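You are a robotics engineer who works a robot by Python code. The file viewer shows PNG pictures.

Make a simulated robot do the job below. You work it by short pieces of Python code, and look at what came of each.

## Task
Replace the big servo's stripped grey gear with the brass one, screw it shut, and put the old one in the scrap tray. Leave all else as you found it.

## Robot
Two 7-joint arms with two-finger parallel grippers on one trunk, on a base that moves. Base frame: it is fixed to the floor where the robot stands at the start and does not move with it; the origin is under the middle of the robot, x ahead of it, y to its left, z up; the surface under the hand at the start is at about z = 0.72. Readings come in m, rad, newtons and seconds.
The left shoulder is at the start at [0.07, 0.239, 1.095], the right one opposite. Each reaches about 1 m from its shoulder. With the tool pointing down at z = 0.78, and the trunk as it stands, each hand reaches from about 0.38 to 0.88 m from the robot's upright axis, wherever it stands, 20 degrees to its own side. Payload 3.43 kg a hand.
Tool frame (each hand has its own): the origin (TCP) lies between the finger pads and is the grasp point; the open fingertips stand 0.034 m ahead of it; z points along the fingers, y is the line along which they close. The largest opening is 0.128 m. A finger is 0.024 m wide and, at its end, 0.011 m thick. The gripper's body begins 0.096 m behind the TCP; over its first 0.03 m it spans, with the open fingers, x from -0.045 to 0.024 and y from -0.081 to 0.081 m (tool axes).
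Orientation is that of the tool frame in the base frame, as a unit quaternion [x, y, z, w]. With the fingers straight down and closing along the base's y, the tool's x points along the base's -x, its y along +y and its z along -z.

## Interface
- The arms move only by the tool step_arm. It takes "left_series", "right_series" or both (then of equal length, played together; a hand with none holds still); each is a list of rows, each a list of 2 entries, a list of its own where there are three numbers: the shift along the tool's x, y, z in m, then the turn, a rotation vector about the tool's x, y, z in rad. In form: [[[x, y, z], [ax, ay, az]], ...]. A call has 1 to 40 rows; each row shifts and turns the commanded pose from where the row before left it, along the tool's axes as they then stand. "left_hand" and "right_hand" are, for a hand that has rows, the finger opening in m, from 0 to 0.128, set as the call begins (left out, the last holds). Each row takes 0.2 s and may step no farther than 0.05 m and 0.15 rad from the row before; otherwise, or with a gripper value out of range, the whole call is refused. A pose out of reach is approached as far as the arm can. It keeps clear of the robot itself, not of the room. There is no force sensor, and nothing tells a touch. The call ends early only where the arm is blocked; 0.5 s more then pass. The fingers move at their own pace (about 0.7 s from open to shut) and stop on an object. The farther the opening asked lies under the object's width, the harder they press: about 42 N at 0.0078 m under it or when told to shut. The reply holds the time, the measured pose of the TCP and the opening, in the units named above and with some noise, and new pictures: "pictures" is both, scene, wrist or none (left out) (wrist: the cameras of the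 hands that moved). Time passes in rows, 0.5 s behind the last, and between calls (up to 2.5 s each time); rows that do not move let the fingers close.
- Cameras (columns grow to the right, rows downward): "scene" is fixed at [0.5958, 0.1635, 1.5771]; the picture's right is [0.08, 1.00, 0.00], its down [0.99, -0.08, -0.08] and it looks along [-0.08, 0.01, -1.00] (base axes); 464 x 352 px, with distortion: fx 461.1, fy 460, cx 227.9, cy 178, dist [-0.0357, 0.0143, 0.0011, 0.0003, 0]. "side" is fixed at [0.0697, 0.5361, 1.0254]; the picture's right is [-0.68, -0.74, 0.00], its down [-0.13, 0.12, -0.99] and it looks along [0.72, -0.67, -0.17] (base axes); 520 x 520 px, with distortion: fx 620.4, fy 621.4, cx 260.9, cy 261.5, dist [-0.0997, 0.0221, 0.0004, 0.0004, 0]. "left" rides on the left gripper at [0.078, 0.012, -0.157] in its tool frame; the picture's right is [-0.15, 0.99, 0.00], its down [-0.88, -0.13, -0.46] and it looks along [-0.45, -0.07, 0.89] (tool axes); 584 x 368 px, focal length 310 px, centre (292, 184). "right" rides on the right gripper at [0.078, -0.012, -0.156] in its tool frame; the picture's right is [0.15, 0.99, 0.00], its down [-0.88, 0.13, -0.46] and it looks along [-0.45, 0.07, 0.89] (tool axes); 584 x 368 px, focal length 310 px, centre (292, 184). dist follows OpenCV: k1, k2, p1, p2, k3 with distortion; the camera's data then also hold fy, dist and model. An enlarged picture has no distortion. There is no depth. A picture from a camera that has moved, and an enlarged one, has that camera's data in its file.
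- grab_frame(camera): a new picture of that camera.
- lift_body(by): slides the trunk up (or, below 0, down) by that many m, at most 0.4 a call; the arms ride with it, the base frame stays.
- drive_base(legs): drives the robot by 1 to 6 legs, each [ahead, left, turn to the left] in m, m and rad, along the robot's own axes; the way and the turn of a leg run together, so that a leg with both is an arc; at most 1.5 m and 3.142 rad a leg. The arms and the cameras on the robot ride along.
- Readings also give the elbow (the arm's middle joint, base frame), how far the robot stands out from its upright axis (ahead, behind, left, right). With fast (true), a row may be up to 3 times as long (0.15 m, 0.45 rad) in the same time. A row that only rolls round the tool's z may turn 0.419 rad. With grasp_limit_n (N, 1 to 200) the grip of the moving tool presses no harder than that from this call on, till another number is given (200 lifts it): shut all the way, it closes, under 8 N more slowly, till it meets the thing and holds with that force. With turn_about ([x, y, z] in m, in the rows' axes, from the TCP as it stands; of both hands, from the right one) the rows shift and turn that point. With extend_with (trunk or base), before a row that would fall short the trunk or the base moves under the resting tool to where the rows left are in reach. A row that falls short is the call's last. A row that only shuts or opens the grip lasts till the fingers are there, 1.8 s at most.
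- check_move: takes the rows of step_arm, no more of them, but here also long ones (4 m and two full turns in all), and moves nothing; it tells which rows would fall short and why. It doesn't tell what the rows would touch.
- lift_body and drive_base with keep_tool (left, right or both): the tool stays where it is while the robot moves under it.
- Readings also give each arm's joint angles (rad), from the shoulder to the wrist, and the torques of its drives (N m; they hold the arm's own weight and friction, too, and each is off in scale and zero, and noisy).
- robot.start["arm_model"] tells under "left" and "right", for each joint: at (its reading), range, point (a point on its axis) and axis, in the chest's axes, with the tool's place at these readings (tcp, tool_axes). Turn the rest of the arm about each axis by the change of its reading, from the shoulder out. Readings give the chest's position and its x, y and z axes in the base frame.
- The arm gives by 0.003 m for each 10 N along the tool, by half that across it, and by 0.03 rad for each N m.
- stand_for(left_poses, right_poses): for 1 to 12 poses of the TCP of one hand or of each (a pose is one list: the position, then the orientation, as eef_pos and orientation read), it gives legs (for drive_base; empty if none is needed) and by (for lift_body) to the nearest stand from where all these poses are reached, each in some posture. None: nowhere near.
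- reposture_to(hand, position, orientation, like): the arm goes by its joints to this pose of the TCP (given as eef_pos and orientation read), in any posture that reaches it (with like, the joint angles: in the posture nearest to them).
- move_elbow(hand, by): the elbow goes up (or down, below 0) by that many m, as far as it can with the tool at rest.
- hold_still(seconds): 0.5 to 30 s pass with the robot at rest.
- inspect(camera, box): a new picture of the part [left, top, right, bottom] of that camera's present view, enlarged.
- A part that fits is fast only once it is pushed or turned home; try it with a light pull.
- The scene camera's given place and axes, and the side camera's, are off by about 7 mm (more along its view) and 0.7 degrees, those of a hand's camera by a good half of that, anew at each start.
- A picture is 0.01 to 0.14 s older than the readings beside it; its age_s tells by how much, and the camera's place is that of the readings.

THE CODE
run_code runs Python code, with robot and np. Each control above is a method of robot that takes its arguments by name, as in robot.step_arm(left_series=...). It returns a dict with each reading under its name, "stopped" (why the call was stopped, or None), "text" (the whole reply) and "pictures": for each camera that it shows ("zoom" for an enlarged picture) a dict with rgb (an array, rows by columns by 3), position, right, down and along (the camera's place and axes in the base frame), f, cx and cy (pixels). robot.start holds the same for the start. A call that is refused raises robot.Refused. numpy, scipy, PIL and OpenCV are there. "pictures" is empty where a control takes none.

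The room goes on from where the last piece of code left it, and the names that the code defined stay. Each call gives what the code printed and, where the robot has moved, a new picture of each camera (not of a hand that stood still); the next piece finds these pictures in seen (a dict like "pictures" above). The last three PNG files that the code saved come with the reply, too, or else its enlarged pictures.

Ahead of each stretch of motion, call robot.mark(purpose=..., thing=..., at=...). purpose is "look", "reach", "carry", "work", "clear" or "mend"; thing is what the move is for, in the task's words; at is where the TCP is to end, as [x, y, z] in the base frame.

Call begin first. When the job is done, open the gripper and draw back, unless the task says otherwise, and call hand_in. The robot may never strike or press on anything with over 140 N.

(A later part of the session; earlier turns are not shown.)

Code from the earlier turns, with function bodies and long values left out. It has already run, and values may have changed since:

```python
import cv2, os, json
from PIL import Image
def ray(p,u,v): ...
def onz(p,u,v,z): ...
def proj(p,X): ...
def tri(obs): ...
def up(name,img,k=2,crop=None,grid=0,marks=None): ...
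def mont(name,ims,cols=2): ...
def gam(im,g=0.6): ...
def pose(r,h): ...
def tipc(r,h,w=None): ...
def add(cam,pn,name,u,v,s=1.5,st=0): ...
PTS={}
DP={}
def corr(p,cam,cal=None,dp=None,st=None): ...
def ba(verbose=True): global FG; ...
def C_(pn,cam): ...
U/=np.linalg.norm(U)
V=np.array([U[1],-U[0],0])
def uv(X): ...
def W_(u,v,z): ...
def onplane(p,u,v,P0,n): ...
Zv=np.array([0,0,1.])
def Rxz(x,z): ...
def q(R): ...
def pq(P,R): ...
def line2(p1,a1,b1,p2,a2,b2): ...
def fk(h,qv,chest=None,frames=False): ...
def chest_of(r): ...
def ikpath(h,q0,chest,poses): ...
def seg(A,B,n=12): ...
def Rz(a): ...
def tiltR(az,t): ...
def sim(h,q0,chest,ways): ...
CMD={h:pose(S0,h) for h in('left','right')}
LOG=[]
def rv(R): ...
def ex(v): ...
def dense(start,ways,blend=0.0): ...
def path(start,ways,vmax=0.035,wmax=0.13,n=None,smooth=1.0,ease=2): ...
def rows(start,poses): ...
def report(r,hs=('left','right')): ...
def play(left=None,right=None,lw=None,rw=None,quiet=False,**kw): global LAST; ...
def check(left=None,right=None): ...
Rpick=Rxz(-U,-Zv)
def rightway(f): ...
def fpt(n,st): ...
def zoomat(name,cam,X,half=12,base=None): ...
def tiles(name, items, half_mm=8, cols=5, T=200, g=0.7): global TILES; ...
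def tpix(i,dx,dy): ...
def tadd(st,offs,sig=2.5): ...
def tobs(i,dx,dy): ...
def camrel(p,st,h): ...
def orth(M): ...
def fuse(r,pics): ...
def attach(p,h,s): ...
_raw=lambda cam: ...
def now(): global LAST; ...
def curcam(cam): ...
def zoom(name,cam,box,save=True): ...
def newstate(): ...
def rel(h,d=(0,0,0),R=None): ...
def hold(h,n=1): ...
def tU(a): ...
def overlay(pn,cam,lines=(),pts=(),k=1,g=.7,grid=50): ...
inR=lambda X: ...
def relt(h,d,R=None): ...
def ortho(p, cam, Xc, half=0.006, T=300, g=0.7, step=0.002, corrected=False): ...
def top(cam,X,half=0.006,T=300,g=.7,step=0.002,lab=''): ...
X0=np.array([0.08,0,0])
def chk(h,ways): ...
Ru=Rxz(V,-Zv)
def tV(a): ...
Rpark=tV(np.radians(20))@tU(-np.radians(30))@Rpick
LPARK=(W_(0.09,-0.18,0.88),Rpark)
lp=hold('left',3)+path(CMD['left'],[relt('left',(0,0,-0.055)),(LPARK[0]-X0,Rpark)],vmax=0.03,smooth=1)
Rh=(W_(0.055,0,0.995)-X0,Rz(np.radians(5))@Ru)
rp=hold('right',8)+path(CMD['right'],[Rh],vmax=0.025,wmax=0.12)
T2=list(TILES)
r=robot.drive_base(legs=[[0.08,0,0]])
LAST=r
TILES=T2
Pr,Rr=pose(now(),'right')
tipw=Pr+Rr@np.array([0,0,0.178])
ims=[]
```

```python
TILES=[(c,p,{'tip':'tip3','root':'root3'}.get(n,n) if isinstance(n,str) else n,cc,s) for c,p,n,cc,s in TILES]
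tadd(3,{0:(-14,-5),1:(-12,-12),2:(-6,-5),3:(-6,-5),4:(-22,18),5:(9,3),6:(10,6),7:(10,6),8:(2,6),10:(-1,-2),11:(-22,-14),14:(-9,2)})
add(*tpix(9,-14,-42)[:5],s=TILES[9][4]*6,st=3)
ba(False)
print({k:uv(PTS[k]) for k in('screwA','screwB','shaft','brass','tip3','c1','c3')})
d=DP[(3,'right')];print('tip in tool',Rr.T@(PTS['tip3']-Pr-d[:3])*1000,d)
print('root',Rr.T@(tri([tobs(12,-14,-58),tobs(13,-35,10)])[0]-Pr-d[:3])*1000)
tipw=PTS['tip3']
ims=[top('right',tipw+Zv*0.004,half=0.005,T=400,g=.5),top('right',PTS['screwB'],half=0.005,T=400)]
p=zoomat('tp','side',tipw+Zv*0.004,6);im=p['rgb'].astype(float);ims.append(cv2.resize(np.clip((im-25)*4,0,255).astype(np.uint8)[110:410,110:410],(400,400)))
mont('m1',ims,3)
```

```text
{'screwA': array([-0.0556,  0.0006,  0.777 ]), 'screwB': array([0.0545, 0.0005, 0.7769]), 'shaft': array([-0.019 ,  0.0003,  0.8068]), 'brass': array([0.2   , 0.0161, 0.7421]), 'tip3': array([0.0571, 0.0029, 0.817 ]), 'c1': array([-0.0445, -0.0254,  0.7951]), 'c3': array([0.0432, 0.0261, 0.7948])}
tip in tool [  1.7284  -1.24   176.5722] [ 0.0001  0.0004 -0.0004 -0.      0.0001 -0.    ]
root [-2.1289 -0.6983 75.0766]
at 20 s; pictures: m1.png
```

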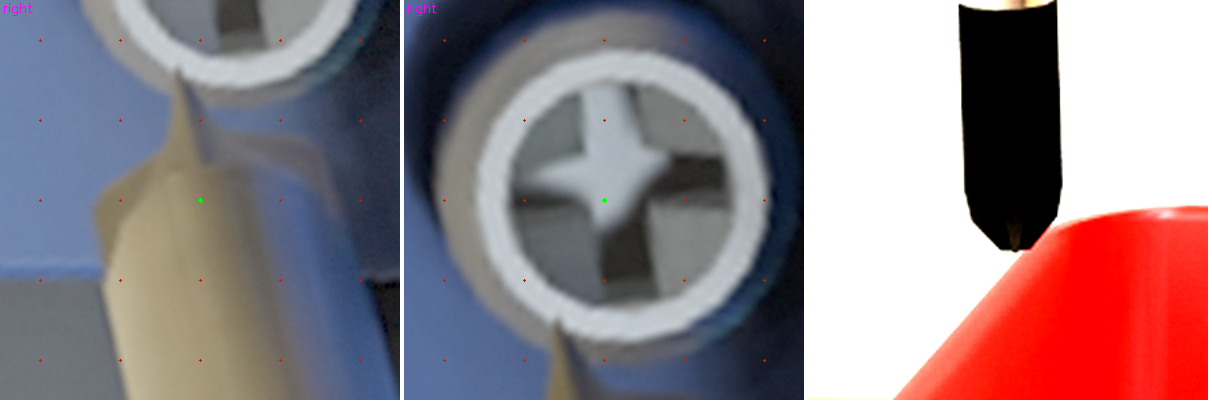

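```python
TIP=np.array([0.0017,-0.0012,0.1766])
BIAS=PTS['tip3']-(CMD['right'][0]+CMD['right'][1]@TIP);print(BIAS)
YAW=np.radians(5)
def rpose(tip,yaw):
    R=Rz(yaw)@Ru;return (np.array(tip)-BIAS-R@TIP,R)
SA,SB=PTS['screwA'].copy(),PTS['screwB'].copy()
YAW=np.radians(-4.5)
tgt=rpose(SB+Zv*0.003,YAW)
robot.mark(purpose='reach',thing='first cover screw',at=tgt[0].tolist())
r=play(right=path(CMD['right'],[rpose(SB+Zv*0.015,YAW),tgt],vmax=0.015))
def look(name,X,half_mm=8,cams=('side','left','right'),T=340,g=.6):
    tiles(name,[(c,('X',X)) for c in cams],half_mm=half_mm,cols=len(cams),T=T,g=g)
look('m1',SB,half_mm=8.5)
```

```text
[ 0.0015 -0.0004 -0.0014]
t 21.5 stopped None chest z 1.0938
right uvz [ 0.0541 -0.0018  0.9576] err mm [ 1.5  0.8 -0.3] rot mrad [-4.6  4.3  3.9] w 0.0288 elbow [-0.27  0.1   1.14]
   q [1.658, -0.103, -1.408, 1.093, -1.566, 1.749, 2.065] tau [19.3, 0.72, 14.7, 1.05, -0.1, 0.35, -0.45]
at 22 s; pictures: scene, right, side, m1.png
```

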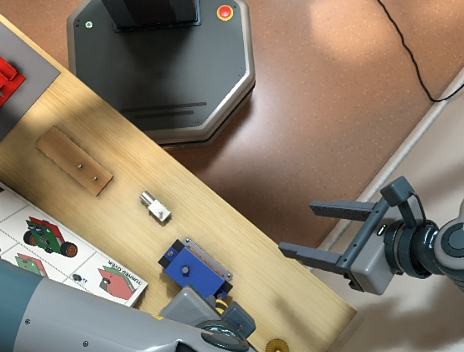

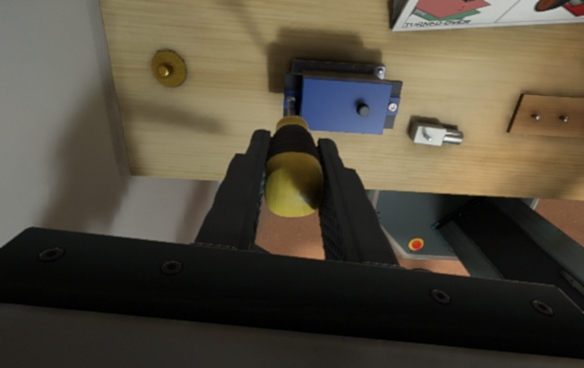

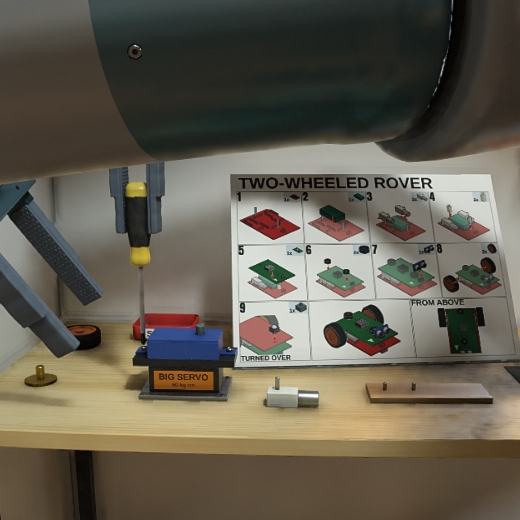

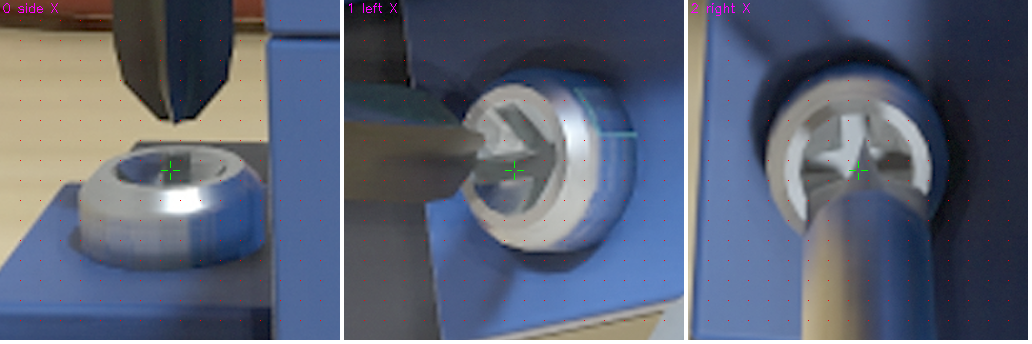

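```python
def reloff(d):
    # d: {tile index: ((x,y) of moving thing,(x,y) of target)} in tile pixels; T = tile size
    a=tri([tobs(i,p[0]-TT/2,p[1]-TT/2) for i,(p,_) in d.items()]);b=tri([tobs(i,p[0]-TT/2,p[1]-TT/2) for i,(_,p) in d.items()])
    e=a[0]-b[0];print('offset uvz mm',(np.array([e@U,e@V,e[2]])*1000).round(2),'res',np.round(np.array(a[1])*1000,2),np.round(np.array(b[1])*1000,2));return e
TT=340
e=reloff({0:((176,122),(171,166)),1:((141,148),(171,165))})
e2=reloff({0:((176,122),(171,166)),1:((141,148),(171,165)),2:((180,180),(171,170))})
```

```text
offset uvz mm [-0.57 -0.66  2.56] res [0.09 0.09] [0. 0.]
offset uvz mm [-0.51 -0.12  2.24] res [0.27 0.42 0.25] [0.1  0.17 0.11]
at 22 s; pictures: none, as the robot has not moved
```

```python
BIAS+= -0.0005*U-0.0005*V-0.0006*Zv
r=play(right=path(CMD['right'],[rpose(SB-Zv*0.0045,YAW)],vmax=0.005,ease=1))
look('m1',SB+Zv*0.005,half_mm=13.6)
```

```text
t 22.7 stopped None chest z 1.0938
right uvz [ 0.0541 -0.0004  0.9517] err mm [1.  1.7 0.7] rot mrad [-1.1  7.1  1.2] w 0.0288 elbow [-0.27  0.1   1.14]
   q [1.649, -0.099, -1.41, 1.094, -1.567, 1.742, 2.061] tau [18.18, 1.61, 13.64, 0.54, -0.64, 0.31, -0.53]
at 23 s; pictures: scene, right, side, m1.png
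```

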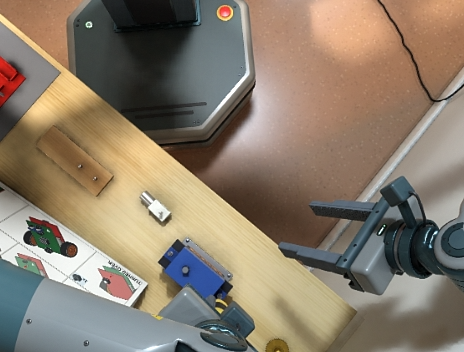

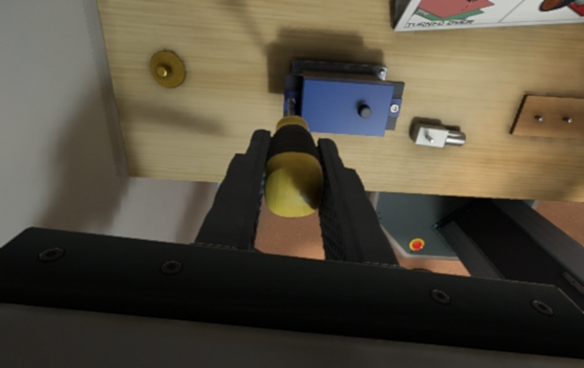

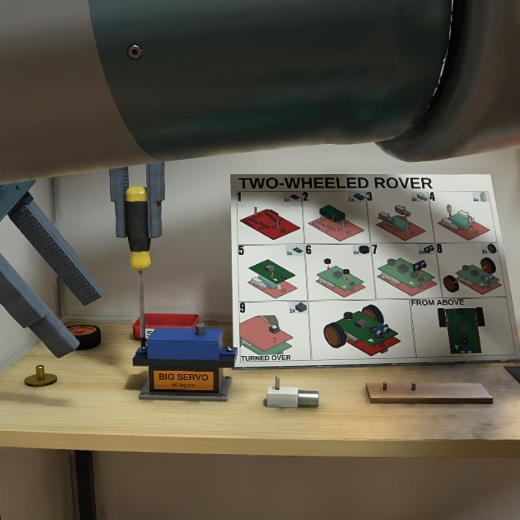

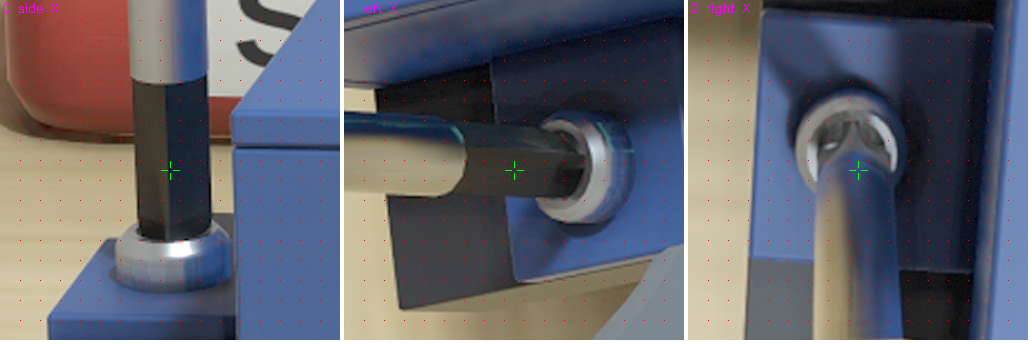

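```python
def prof(total,wmax=0.40,acc=0.13):
    a=abs(total);n=1
    while True:
        st=np.minimum(wmax,acc*np.minimum(np.arange(1,n+1),np.arange(n,0,-1)*1.5))
        if st.sum()>=a:break
        n+=1
    return np.cumsum(st)/st.sum()
TZ=SB[2]-0.0045
def turn(S,dyaw,dz=0.0,wmax=0.40,acc=0.13):
    global YAW,TZ
    ps=[rpose([S[0],S[1],TZ+dz*f],YAW+dyaw*f) for f in prof(dyaw,wmax,acc)]
    YAW+=dyaw;TZ+=dz;return ps
robot.mark(purpose='work',thing='first cover screw',at=CMD['right'][0].tolist())
ps=turn(SB,np.radians(135),0.0003)
try:
    r=play(right=ps)
except robot.Refused as e:
    print('refused',e);YAW-=np.radians(135);TZ-=0.0003
look('m1',SB+Zv*0.005,half_mm=13.6)
```

```text
t 25.0 stopped None chest z 1.0938
right uvz [0.0542 0.0039 0.9521] err mm [0.5 2.2 0.8] rot mrad [-4.   7.2 -1.9] w 0.0288 elbow [-0.27  0.1   1.13]
   q [1.658, -0.099, -1.426, 1.084, -1.555, 1.733, -0.3] tau [18.69, -0.13, 13.42, 0.6, -0.8, 0.21, -0.59]
at 25 s; pictures: scene, right, side, m1.png
```

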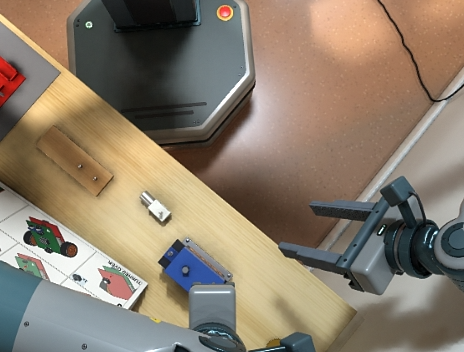

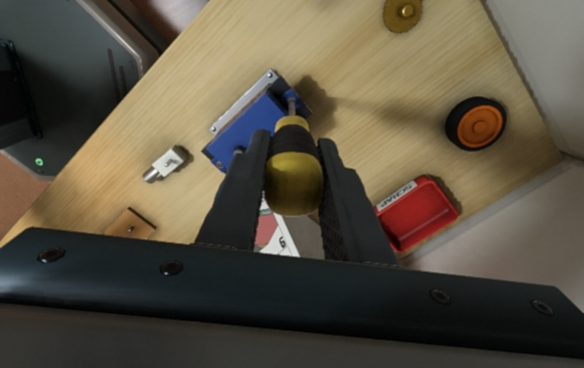

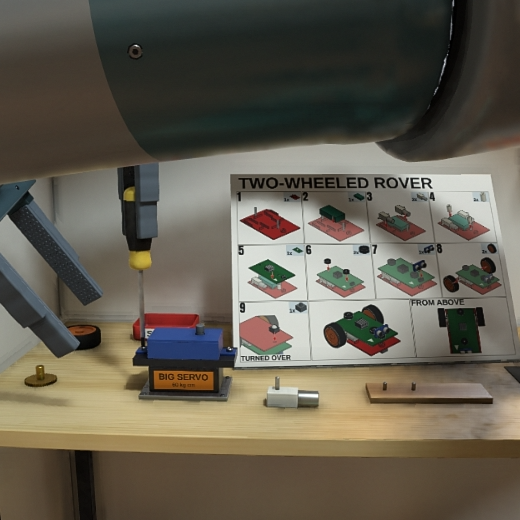

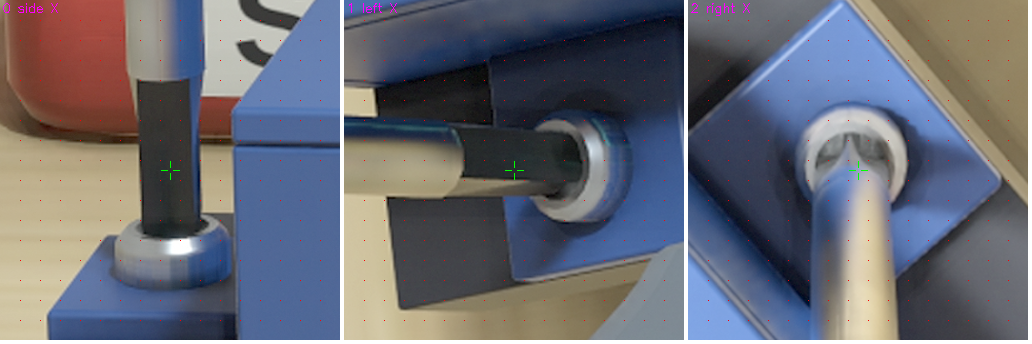

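```python
def vert(S,dz,n=2):
    global TZ
    ps=[rpose([S[0],S[1],TZ+dz*(i+1)/n],YAW) for i in range(n)];TZ+=dz;return ps
ps=turn(SB,np.radians(135),0.0003)
ps+=vert(SB,0,1)+vert(SB,0.007,2)+vert(SB,0,1)+turn(SB,-np.radians(270),0,wmax=0.415,acc=0.2)
r=play(right=ps)
look('m1',SB+Zv*0.002,half_mm=8.5)
```

```text
t 30.5 stopped None chest z 1.0935
right uvz [ 0.0547 -0.001   0.9577] err mm [ 1.5  1.2 -0.9] rot mrad [-3.6  1.7  1.2] w 0.0288 elbow [-0.27  0.1   1.14]
   q [1.656, -0.103, -1.401, 1.093, -1.571, 1.752, 2.065] tau [19.43, -0.32, 13.42, 0.23, -0.23, 0.26, -0.48]
at 30 s; pictures: scene, right, side, m1.png
```

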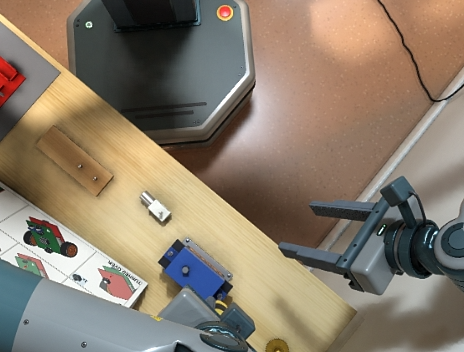

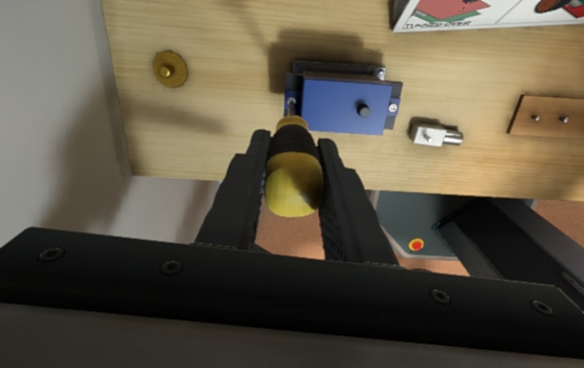

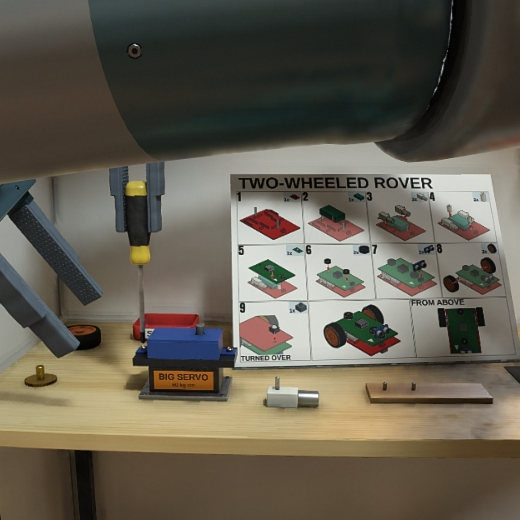

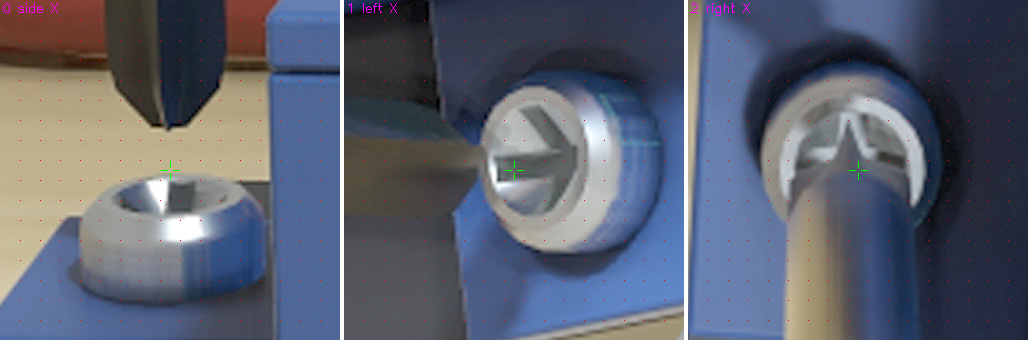

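```python
e=reloff({0:((168,128),(173,195)),1:((143,157),(192,168))})
HEAD={}
def headpic(key,S,T=200,half_mm=8):
    tiles('tmp0',[('side',('h',S+Zv*0.002))],half_mm=half_mm,cols=1,T=T,g=.6)
    im=np.array(Image.open('tmp0.png'))[:T,:T];os.remove('tmp0.png');HEAD.setdefault(key,[]).append(im);return im
def rise(a,b,box=(45,100,150,150)):
    x0,y0,x1,y1=box;t=a[y0:y1,x0:x1];m=cv2.matchTemplate(b,t,cv2.TM_CCOEFF_NORMED);_,v,_,l=cv2.minMaxLoc(m);return round((y0-l[1])*0.08/0.95,2),l[0]-x0,round(v,2)
headpic('B',SB)
def stroke(S,back=True,dz=0.0005,ang=270,lift=0.007):
    ps=turn(S,-np.radians(ang),0,wmax=0.415,acc=0.2) if back else []
    ps+=vert(S,-lift,3)+vert(S,0,1)+turn(S,np.radians(ang),dz,wmax=0.415,acc=0.15)+vert(S,0,1)+vert(S,lift,2)
    return play(right=ps)
stroke(SB,back=False);headpic('B',SB);print(rise(HEAD['B'][0],HEAD['B'][-1]))
look('m1',SB+Zv*0.002,half_mm=8.5)
```

```text
offset uvz mm [-0.17 -0.61  3.78] res [0.14 0.14] [0.03 0.03]
t 34.8 stopped None chest z 1.0935
right uvz [ 0.0572 -0.0013  0.9582] err mm [ 1.2  0.2 -0.9] rot mrad [-3.8 -1.4 -1.8] w 0.0288 elbow [-0.26  0.1   1.14]
   q [1.672, -0.106, -1.429, 1.08, -1.552, 1.731, -2.653] tau [19.3, 0.79, 14.27, -0.36, -0.11, 0.24, -0.46]
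(0.59, 0, 0.91)
at 35 s; pictures: scene, right, side, m1.png
```

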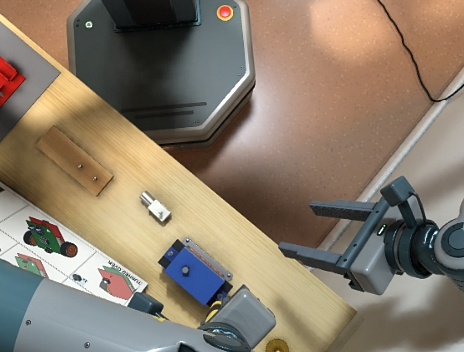

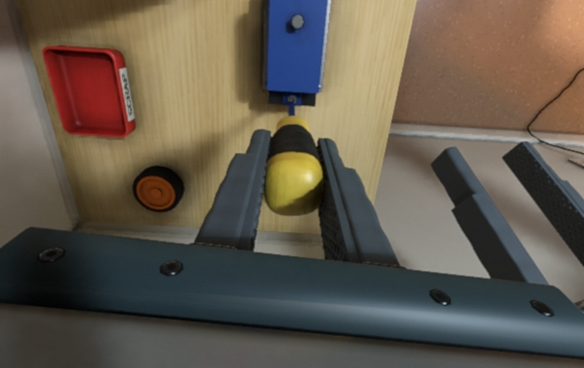

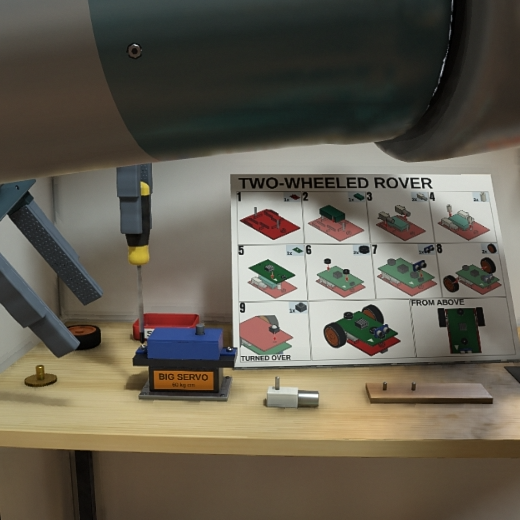

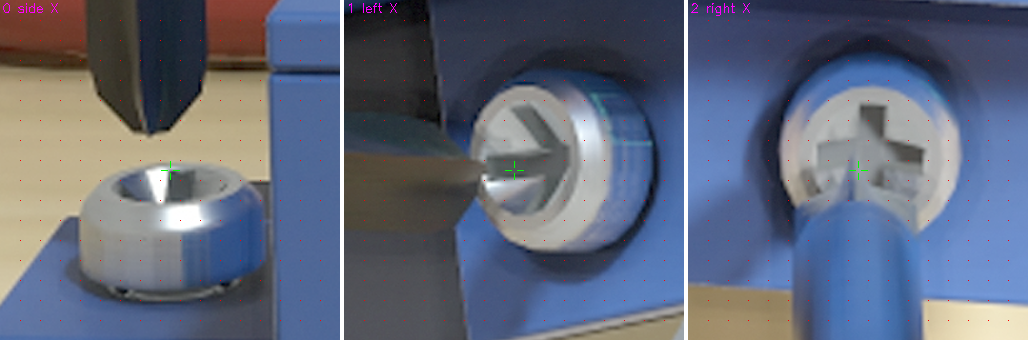

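```python
e2=reloff({0:((150,133),(173,183)),1:((142,172),(181,168))})
R1=Rz(np.radians(-4.5))@Ru;R2=Rz(np.radians(265.5))@Ru
dT=np.linalg.solve((R2-R1)[:2,:2],(e2-e)[:2]);dB=e[:2]-R1[:2,:2]@dT;print(dT,dB)
TIP[:2]+=dT*0.8;BIAS[:2]+=dB*0.8
stroke(SB);headpic('B',SB);print(rise(HEAD['B'][0],HEAD['B'][-1]))
look('m1',SB+Zv*0.002,half_mm=8.5)
```

```text
offset uvz mm [ 0.66 -0.49  2.95] res [0.31 0.31] [0.02 0.02]
[-0.0004  0.0004] [0.     0.0002]
t 41.9 stopped None chest z 1.0935
right uvz [0.056  0.0006 0.9577] err mm [ 0.5  1.7 -1.9] rot mrad [-5.8  4.2 -2.5] w 0.0288 elbow [-0.27  0.1   1.14]
   q [1.677, -0.106, -1.436, 1.075, -1.538, 1.733, -2.656] tau [19.04, 0.35, 14.69, -0.91, -0.21, 0.22, -0.49]
(1.18, 0, 0.9)
at 42 s; pictures: scene, side, m1.png
```

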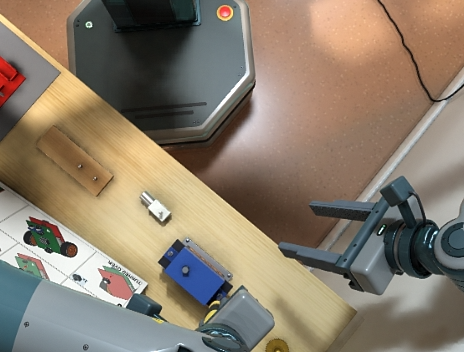

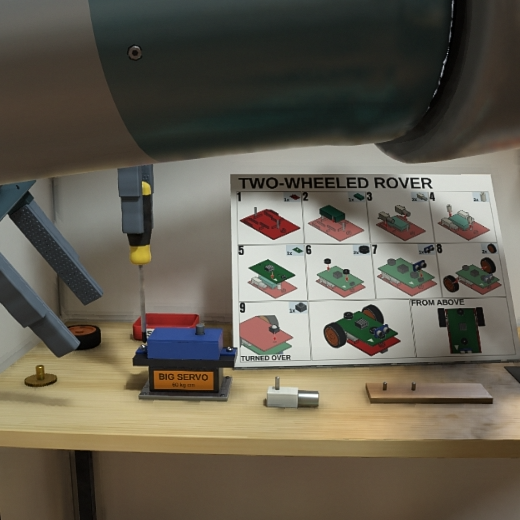

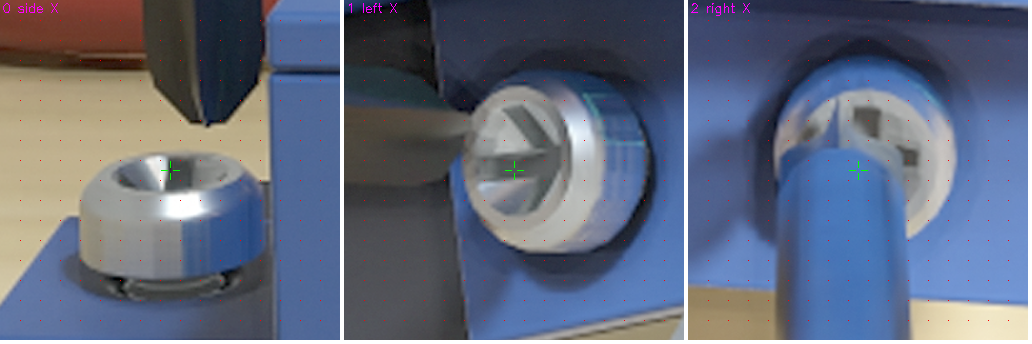

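```python
TIP0=np.array([0.0017,-0.0012,0.1766])
def gripcheck(name):
    Pr,Rr=pose(now(),'right');X=Pr+Rr@TIP0
    tiles(name,[('right',('tip',X)),('side',('tip',X)),('left',('tip',X))],cols=3)
gripcheck('m1')
e3=None
for r_ in LOG[-7:]:
    P,R=fk('right',r_['right_joint angles']);print(r_['time'],np.array(r_['right_joint angles']),uv(P+R@TIP+[0.0874,0.0017,1.0938]))
```

```text
19.6 [ 1.709 -0.119 -1.379  1.042 -1.543  1.789  1.874] [0.0557 0.0013 0.8231]
21.5 [ 1.658 -0.103 -1.408  1.093 -1.566  1.749  2.065] [ 0.0524 -0.0004  0.7858]
22.7 [ 1.649 -0.099 -1.41   1.094 -1.567  1.742  2.061] [ 0.0522 -0.0003  0.7801]
25.0 [ 1.658 -0.099 -1.426  1.084 -1.555  1.733 -0.3  ] [0.0528 0.     0.7803]
30.5 [ 1.656 -0.103 -1.401  1.093 -1.571  1.752  2.065] [ 0.0531 -0.0006  0.7868]
34.8 [ 1.672 -0.106 -1.429  1.08  -1.552  1.731 -2.653] [0.0547 0.0015 0.7872]
41.9 [ 1.677 -0.106 -1.436  1.075 -1.538  1.733 -2.656] [0.0518 0.0011 0.7879]
at 42 s; pictures: m1.png
```

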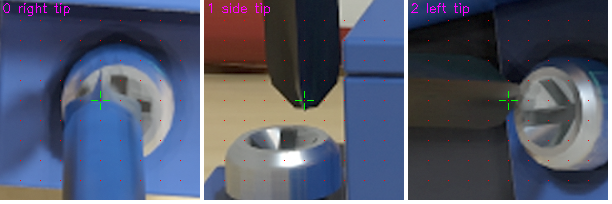

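```python
CH=np.array([0.0874,0.0017,1.0938])
def fktip(r):
    P,R=fk('right',r['right_joint angles']);return P+R@TIP+CH
FKO=0.0014*U+0.00045*V
def stroke2(S,sign=1,dz=0.00052,ang=270,lift=0.007,back=True):
    global TZ
    if back: r=play(right=turn(S,-sign*np.radians(270),0,wmax=0.415,acc=0.2),quiet=True)
    err=(fktip(LAST)+FKO-S)*[1,1,0];print('pre-seat error',(np.array([err@U,err@V])*1000).round(1))
    c=-0.7*err if np.linalg.norm(err)>0.0006 else 0*err
    ps=[rpose([S[0]+c[0]*k,S[1]+c[1]*k,TZ-lift*f],YAW) for f,k in((.25,1),(.6,1),(1,1),(1,.5))];TZ-=lift
    ps+=turn(S,sign*np.radians(ang),sign*dz,wmax=0.415,acc=0.15)+vert(S,0,1)+vert(S,lift,2)
    return play(right=ps)
stroke2(SB);headpic('B',SB);print(rise(HEAD['B'][0],HEAD['B'][-1]))
look('m1',SB+Zv*0.002,half_mm=8.5)
```

```text
pre-seat error [0.4 1.6]
t 49.4 stopped None chest z 1.0903
right uvz [0.0557 0.0006 0.9577] err mm [ 0.2  1.6 -2.4] rot mrad [-2.6  1.2 -4.4] w 0.0288 elbow [-0.27  0.1   1.14]
   q [1.682, -0.105, -1.436, 1.077, -1.534, 1.73, -2.655] tau [19.29, 0.12, 13.81, 0.44, -0.17, 0.28, -0.57]
(1.68, 0, 0.73)
at 49 s; pictures: scene, side, m1.png
```

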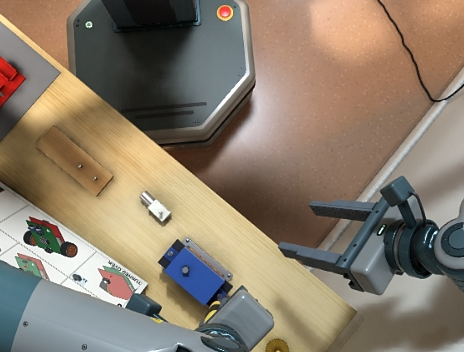

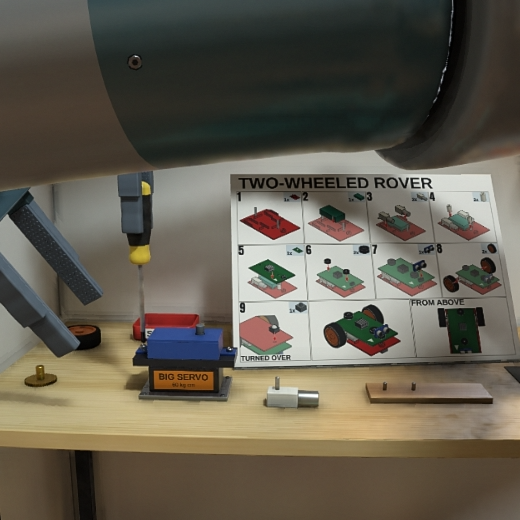

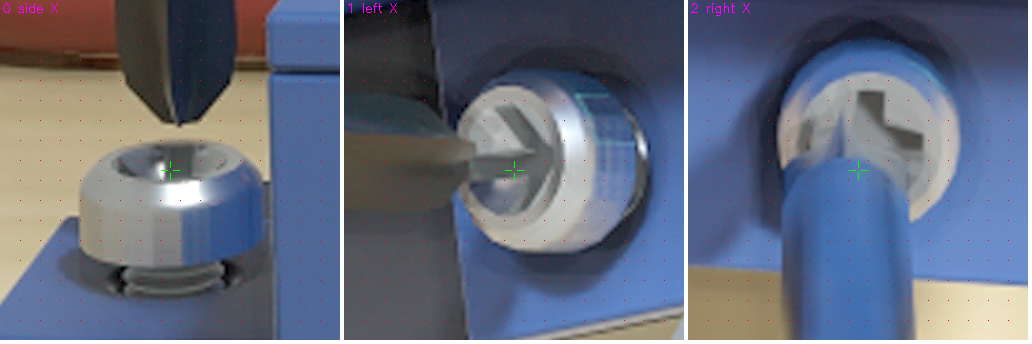

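```python
BIAS[2]-=0.0008
stroke2(SB);headpic('B',SB);print(rise(HEAD['B'][-2],HEAD['B'][-1],(45,75,150,130)))
look('m1',SB+Zv*0.002,half_mm=8.5)
```

```text
pre-seat error [-0.2  0.4]
t 56.8 stopped None chest z 1.0965
right uvz [ 0.0567 -0.0011  0.9592] err mm [ 1.3 -0.  -2.3] rot mrad [-3.8 -1.4 -6.3] w 0.0288 elbow [-0.26  0.1   1.14]
   q [1.672, -0.106, -1.433, 1.077, -1.546, 1.73, -2.651] tau [18.62, 0.33, 14.69, -0.35, -0.15, 0.19, -0.63]
(0.59, 0, 0.89)
at 57 s; pictures: scene, side, m1.png
```

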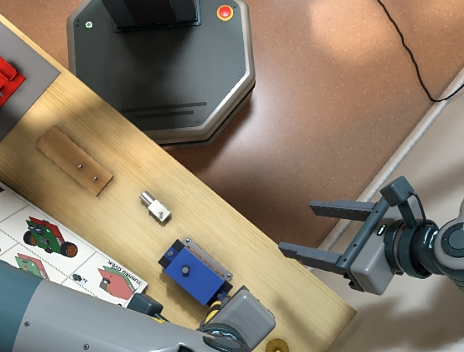

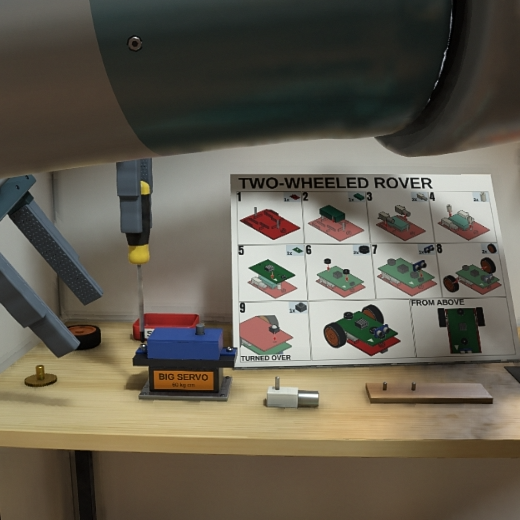

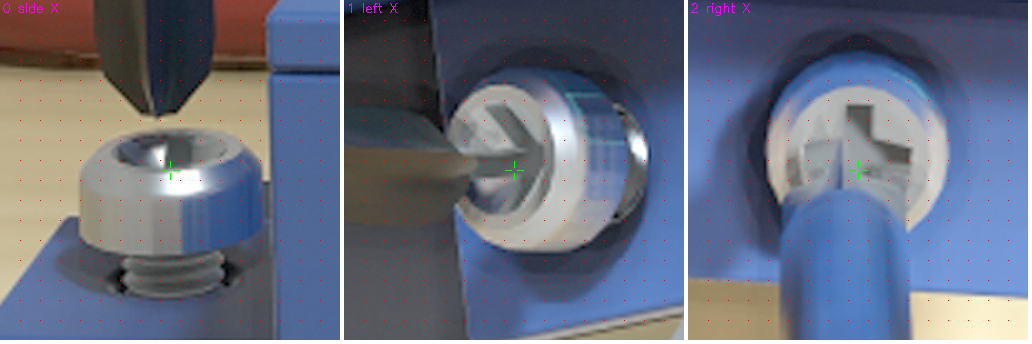

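```python
def headz(S,h):
    # head rise from the side camera, by matching the head's picture
    tiles('tmp0',[('side',('h',S+Zv*0.004))],half_mm=10,cols=1,T=400,g=.6)
    im=np.array(Image.open('tmp0.png'))[:400,:400];os.remove('tmp0.png');return im
def rise2(a,b,h):
    yc=int(200+(0.004-h)*0.95/0.00005);box=(115,yc+22,285,yc+85);x0,y0,x1,y1=box
    m=cv2.matchTemplate(b,a[y0:y1,x0:x1],cv2.TM_CCOEFF_NORMED);_,v,_,l=cv2.minMaxLoc(m);return (y0-l[1])*0.00005/0.95,l[0]-x0,round(v,2)
HB=0.00285;NB=5;BIAS[2]-=0.0003
prev=headz(SB,HB)
for i in range(2):
    stroke2(SB,dz=0.0006);NB+=1
    cur=headz(SB,HB);d,dx,v=rise2(prev,cur,HB);print('stroke',NB,'rise',round(d*1000,2),dx,v);HB+=d;prev=cur
    if not 0.00045<d<0.0008 or abs(dx)>3 or v<0.75:break
look('m1',SB+Zv*0.003,half_mm=8.5)
```

```text
pre-seat error [0.2 0.5]
t 64.4 stopped None chest z 1.0929
right uvz [ 0.0579 -0.0015  0.96  ] err mm [ 2.4 -0.5 -2.4] rot mrad [-5.1  2.4 -6.3] w 0.0288 elbow [-0.26  0.09  1.15]
   q [1.682, -0.11, -1.435, 1.068, -1.534, 1.733, -2.655] tau [19.21, -0.38, 14.16, 0.05, 0.02, 0.31, -0.63]
stroke 6 rise 0.32 -3 0.97
at 64 s; pictures: scene, side, m1.png
```

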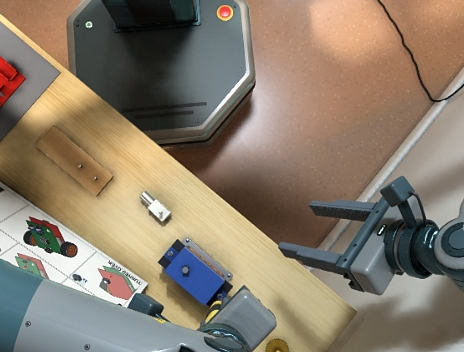

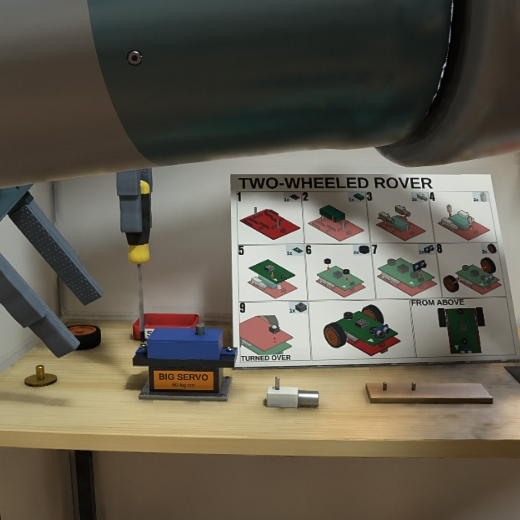

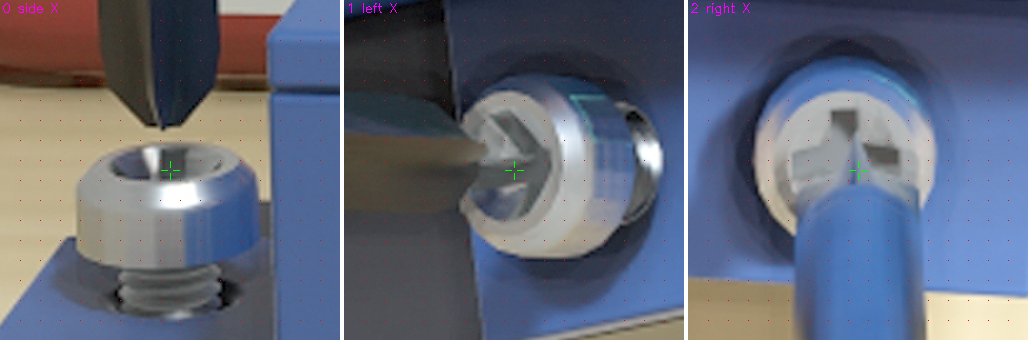

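```python
def hop(S0_,z0,S1,z1,yaw1,zc=0.822):
    global YAW,TZ
    a=np.array([S0_[0],S0_[1],z0]);b=np.array([S1[0],S1[1],z1]);I=np.eye(3)
    ps=path((a,I),[(np.array([a[0],a[1],zc]),I),(np.array([b[0],b[1],zc]),I),(b,I)],vmax=0.015,smooth=1.2)
    f=prof(yaw1-YAW,0.415,0.2);n=max(len(ps),len(f)+2);ps=path((a,I),[(np.array([a[0],a[1],zc]),I),(np.array([b[0],b[1],zc]),I),(b,I)],vmax=0.015,smooth=1.2,n=n)
    f=np.r_[0,f,np.ones(n-len(f)-1)]
    out=[rpose(p,YAW+(yaw1-YAW)*k) for (p,_),k in zip(ps,f)]
    print([uv(p)[[0,2]].round(3).tolist() for p,_ in ps])
    YAW=yaw1;TZ=z1;return out
YB_END=YAW
ps=hop(SB,TZ,SA,SA[2]+0.003,np.radians(-4.8))
robot.mark(purpose='reach',thing='second cover screw',at=ps[-1][0].tolist())
r=play(right=ps)
look('m1',SA+Zv*0.001,half_mm=8.5)
```

```text
[[0.054, 0.786], [0.054, 0.796], [0.054, 0.811], [0.05, 0.821], [0.036, 0.822], [0.021, 0.822], [0.006, 0.822], [-0.009, 0.822], [-0.024, 0.822], [-0.039, 0.822], [-0.052, 0.82], [-0.056, 0.808], [-0.056, 0.793], [-0.056, 0.783], [-0.056, 0.78]]
Traceback (most recent call last):
  File "code39", line 14, in <module>
    r=play(right=ps)
  File "code13", line 54, in play
    r=robot.step_arm(**a,**kw);LAST=r;LOG.append(r)
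Refused: row 2 steps farther than a row can; nothing moved
at 64 s; pictures: scene, side
```

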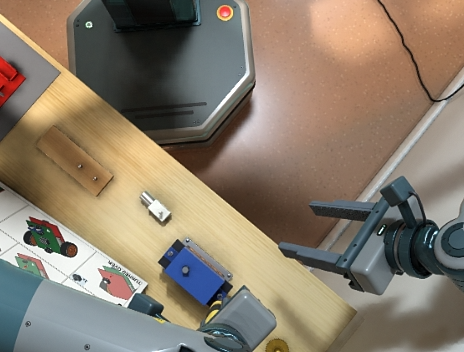

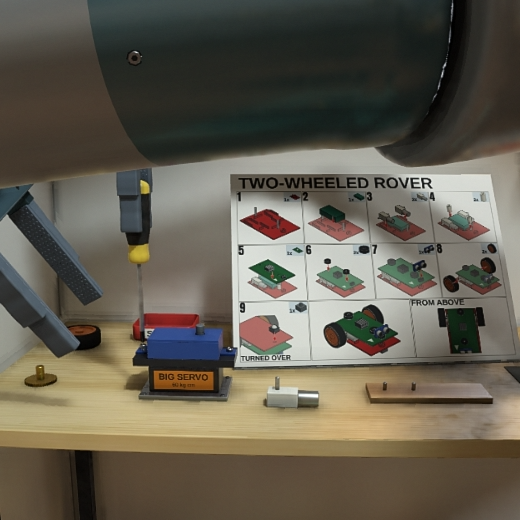

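```python
r=play(right=ps,fast=True)
look('m1',SA+Zv*0.001,half_mm=8.5)
print(uv(fktip(LAST)))
```

```text
t 67.9 stopped None chest z 1.0938
right uvz [-0.0553 -0.0014  0.9566] err mm [ 1.5  0.2 -3. ] rot mrad [ 1.8 -0.8 -4.3] w 0.0288 elbow [-0.35  0.15  1.25]
   q [1.983, 0.127, -1.857, 1.602, -1.161, 1.342, 2.239] tau [16.94, 2.11, 14.49, -3.97, -0.22, 0.26, -0.51]
[-0.0555 -0.0011  0.7854]
at 68 s; pictures: scene, right, side, m1.png
```

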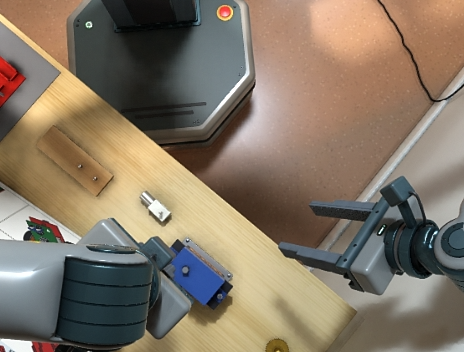

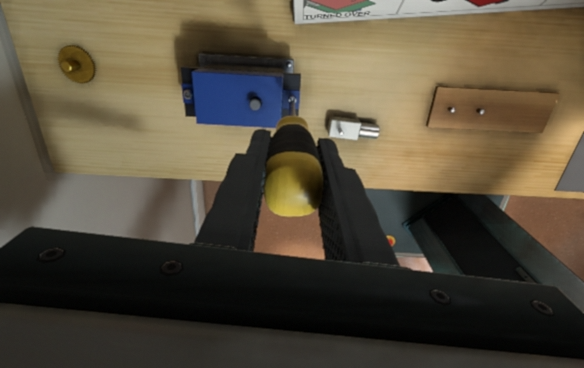

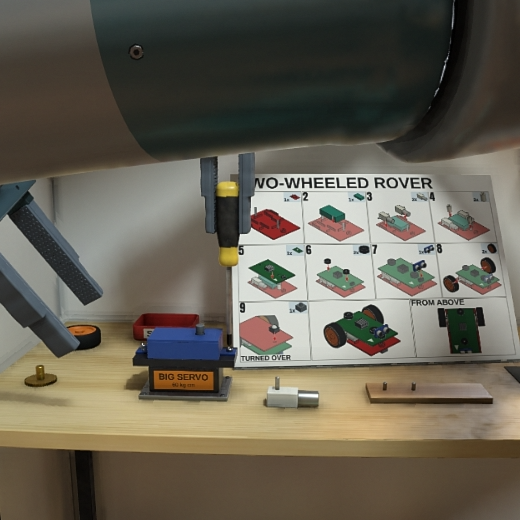

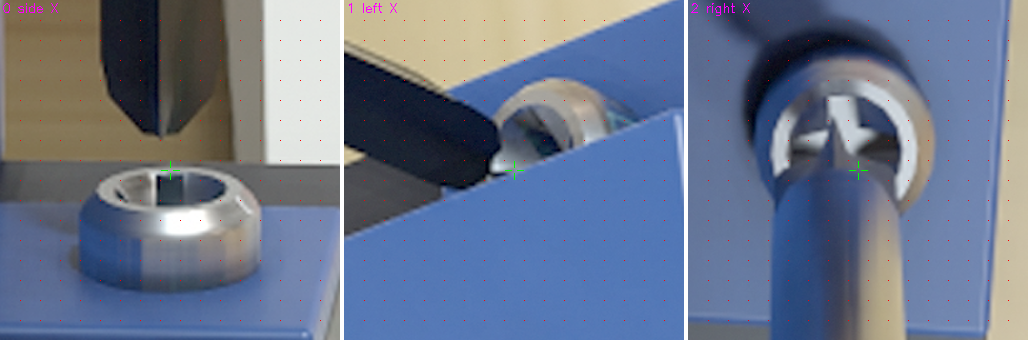

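```python
e=reloff({0:((161,137),(170,188)),1:((155,152),(192,152))})
FKO=((SA+e)-fktip(LAST))*[1,1,0];print(FKO@U,FKO@V)
BIAS[2]+=e[2]-0.003
BIAS[:2]+=e[:2]*0.5
HA=0.0;NA=0;prev=headz(SA,HA)
robot.mark(purpose='work',thing='second cover screw',at=rpose(SA-Zv*0.0045,YAW)[0].tolist())
TZ=SA[2]+0.0025
stroke2(SA,dz=0.0005,back=False);NA+=1
cur=headz(SA,HA);d,dx,v=rise2(prev,cur,HA);print('stroke',NA,'rise',round(d*1000,2),dx,v);HA+=d;prev=cur
look('m1',SA+Zv*0.001,half_mm=8.5)
```

```text
offset uvz mm [0.58 0.28 2.41] res [0.08 0.08] [0.25 0.25]
0.0004940820323873623 0.001933564641060423
pre-seat error [0.6 0.3]
t 72.4 stopped None chest z 1.0962
right uvz [-0.0541 -0.0024  0.9581] err mm [ 0.8 -1.3 -2.1] rot mrad [-7.   1.7 -3.6] w 0.0282 elbow [-0.34  0.18  1.16]
   q [1.709, 0.147, -1.485, 1.59, -1.435, 1.676, -2.382] tau [17.98, -0.46, 16.12, -0.88, -0.21, 0.19, -0.55]
stroke 1 rise 0.53 -1 0.96
at 72 s; pictures: scene, right, side, m1.png
```

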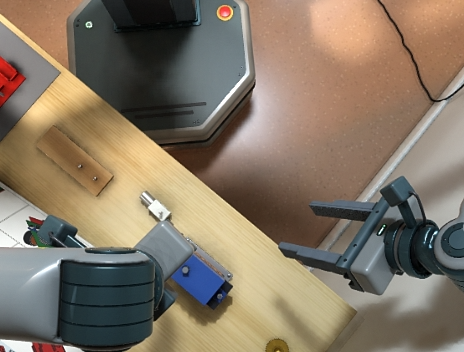

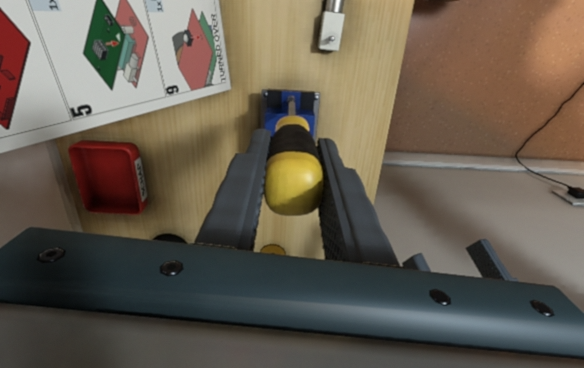

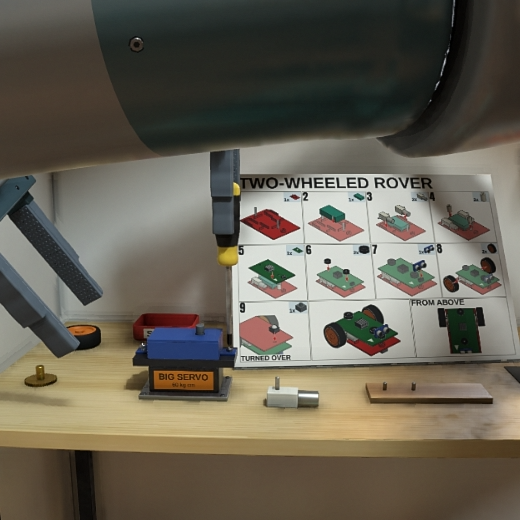

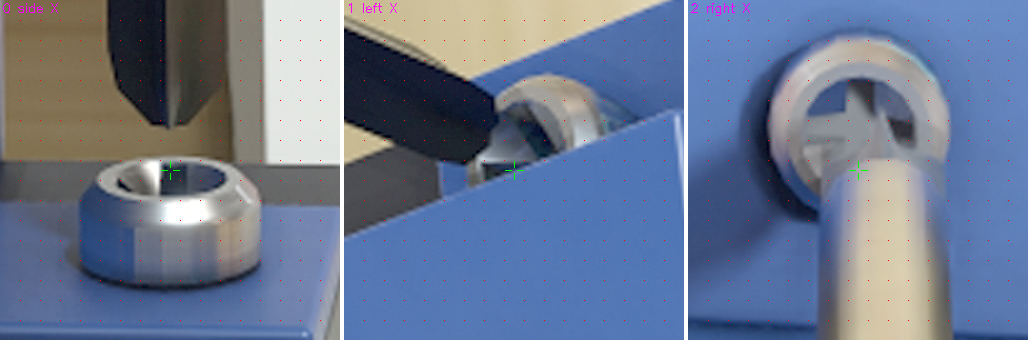

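```python
gripcheck('m1')
Pr,Rr=pose(now(),'right');X=Pr+Rr@TIP0
mont('m2',[top('right',X+Zv*0.004,half=0.006,T=400,g=.6),top('right',SA+Zv*0.0005,half=0.006,T=400,g=.6)],2)
print(np.degrees(YAW))
```

```text
265.2
at 72 s; pictures: m1.png, m2.png
```

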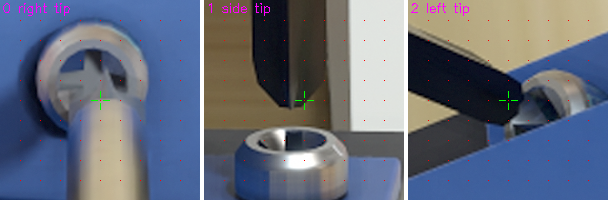

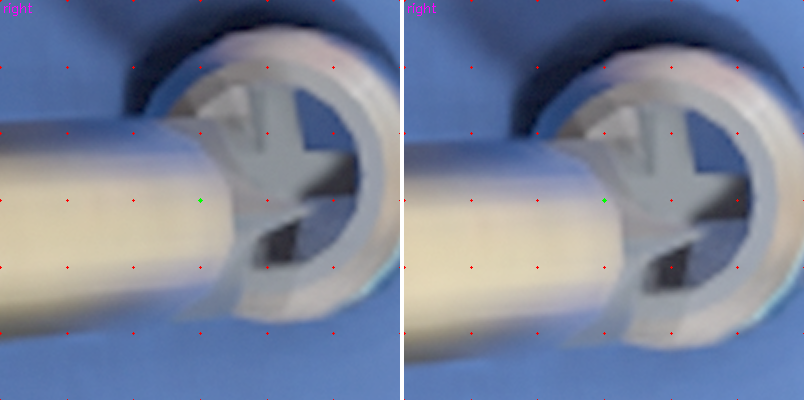

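```python
for i in range(5):
    stroke2(SA,dz=0.0006);NA+=1
    cur=headz(SA,HA);d,dx,v=rise2(prev,cur,HA);print('stroke',NA,'rise',round(d*1000,2),dx,v);HA+=d;prev=cur
    if not 0.00045<d<0.0008 or abs(dx)>3 or v<0.75:break
print(HA)
look('m1',SA+Zv*0.003,half_mm=8.5)
```

```text
pre-seat error [-0.1  0.5]
t 79.8 stopped None chest z 1.097
right uvz [-0.0538 -0.0018  0.9585] err mm [ 1.1 -0.7 -2.3] rot mrad [ 2.6 -1.2 -5.5] w 0.0282 elbow [-0.34  0.18  1.16]
   q [1.712, 0.15, -1.489, 1.599, -1.435, 1.665, -2.375] tau [18.04, 0.53, 17.14, -0.03, -0.03, 0.35, -0.47]
stroke 2 rise 0.58 0 0.97
pre-seat error [-0.1  0.3]
t 87.2 stopped None chest z 1.094
right uvz [-0.0542 -0.001   0.9592] err mm [ 0.7  0.1 -2.2] rot mrad [-3.3  3.1 -7.3] w 0.0282 elbow [-0.34  0.18  1.16]
   q [1.721, 0.15, -1.494, 1.59, -1.422, 1.667, -2.381] tau [16.82, -0.36, 16.36, -1.82, -0.08, 0.32, -0.72]
stroke 3 rise 0.63 0 0.98
pre-seat error [ 0.7 -0.1]
t 94.7 stopped None chest z 1.0938
right uvz [-0.0522 -0.0014  0.9601] err mm [ 2.7 -0.3 -1.9] rot mrad [-3.3  3.1 -9.9] w 0.0282 elbow [-0.34  0.18  1.16]
   q [1.73, 0.147, -1.499, 1.585, -1.414, 1.663, -2.384] tau [17.86, -0.03, 16.31, -2.12, -0.13, 0.36, -0.53]
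stroke 4 rise 0.58 0 0.97
pre-seat error [1.  1.3]
t 102.1 stopped None chest z 1.0929
right uvz [-0.0541 -0.0014  0.9607] err mm [ 0.8 -0.3 -1.9] rot mrad [  0.7  -1.9 -11.8] w 0.0282 elbow [-0.34  0.18  1.17]
   q [1.742, 0.15, -1.511, 1.588, -1.405, 1.648, -2.382] tau [18.41, -0.23, 16.72, -1.4, -0.03, 0.34, -0.63]
stroke 5 rise 0.0 0 1.0
0.0023157894736842107
at 102 s; pictures: scene, right, side, m1.png
```

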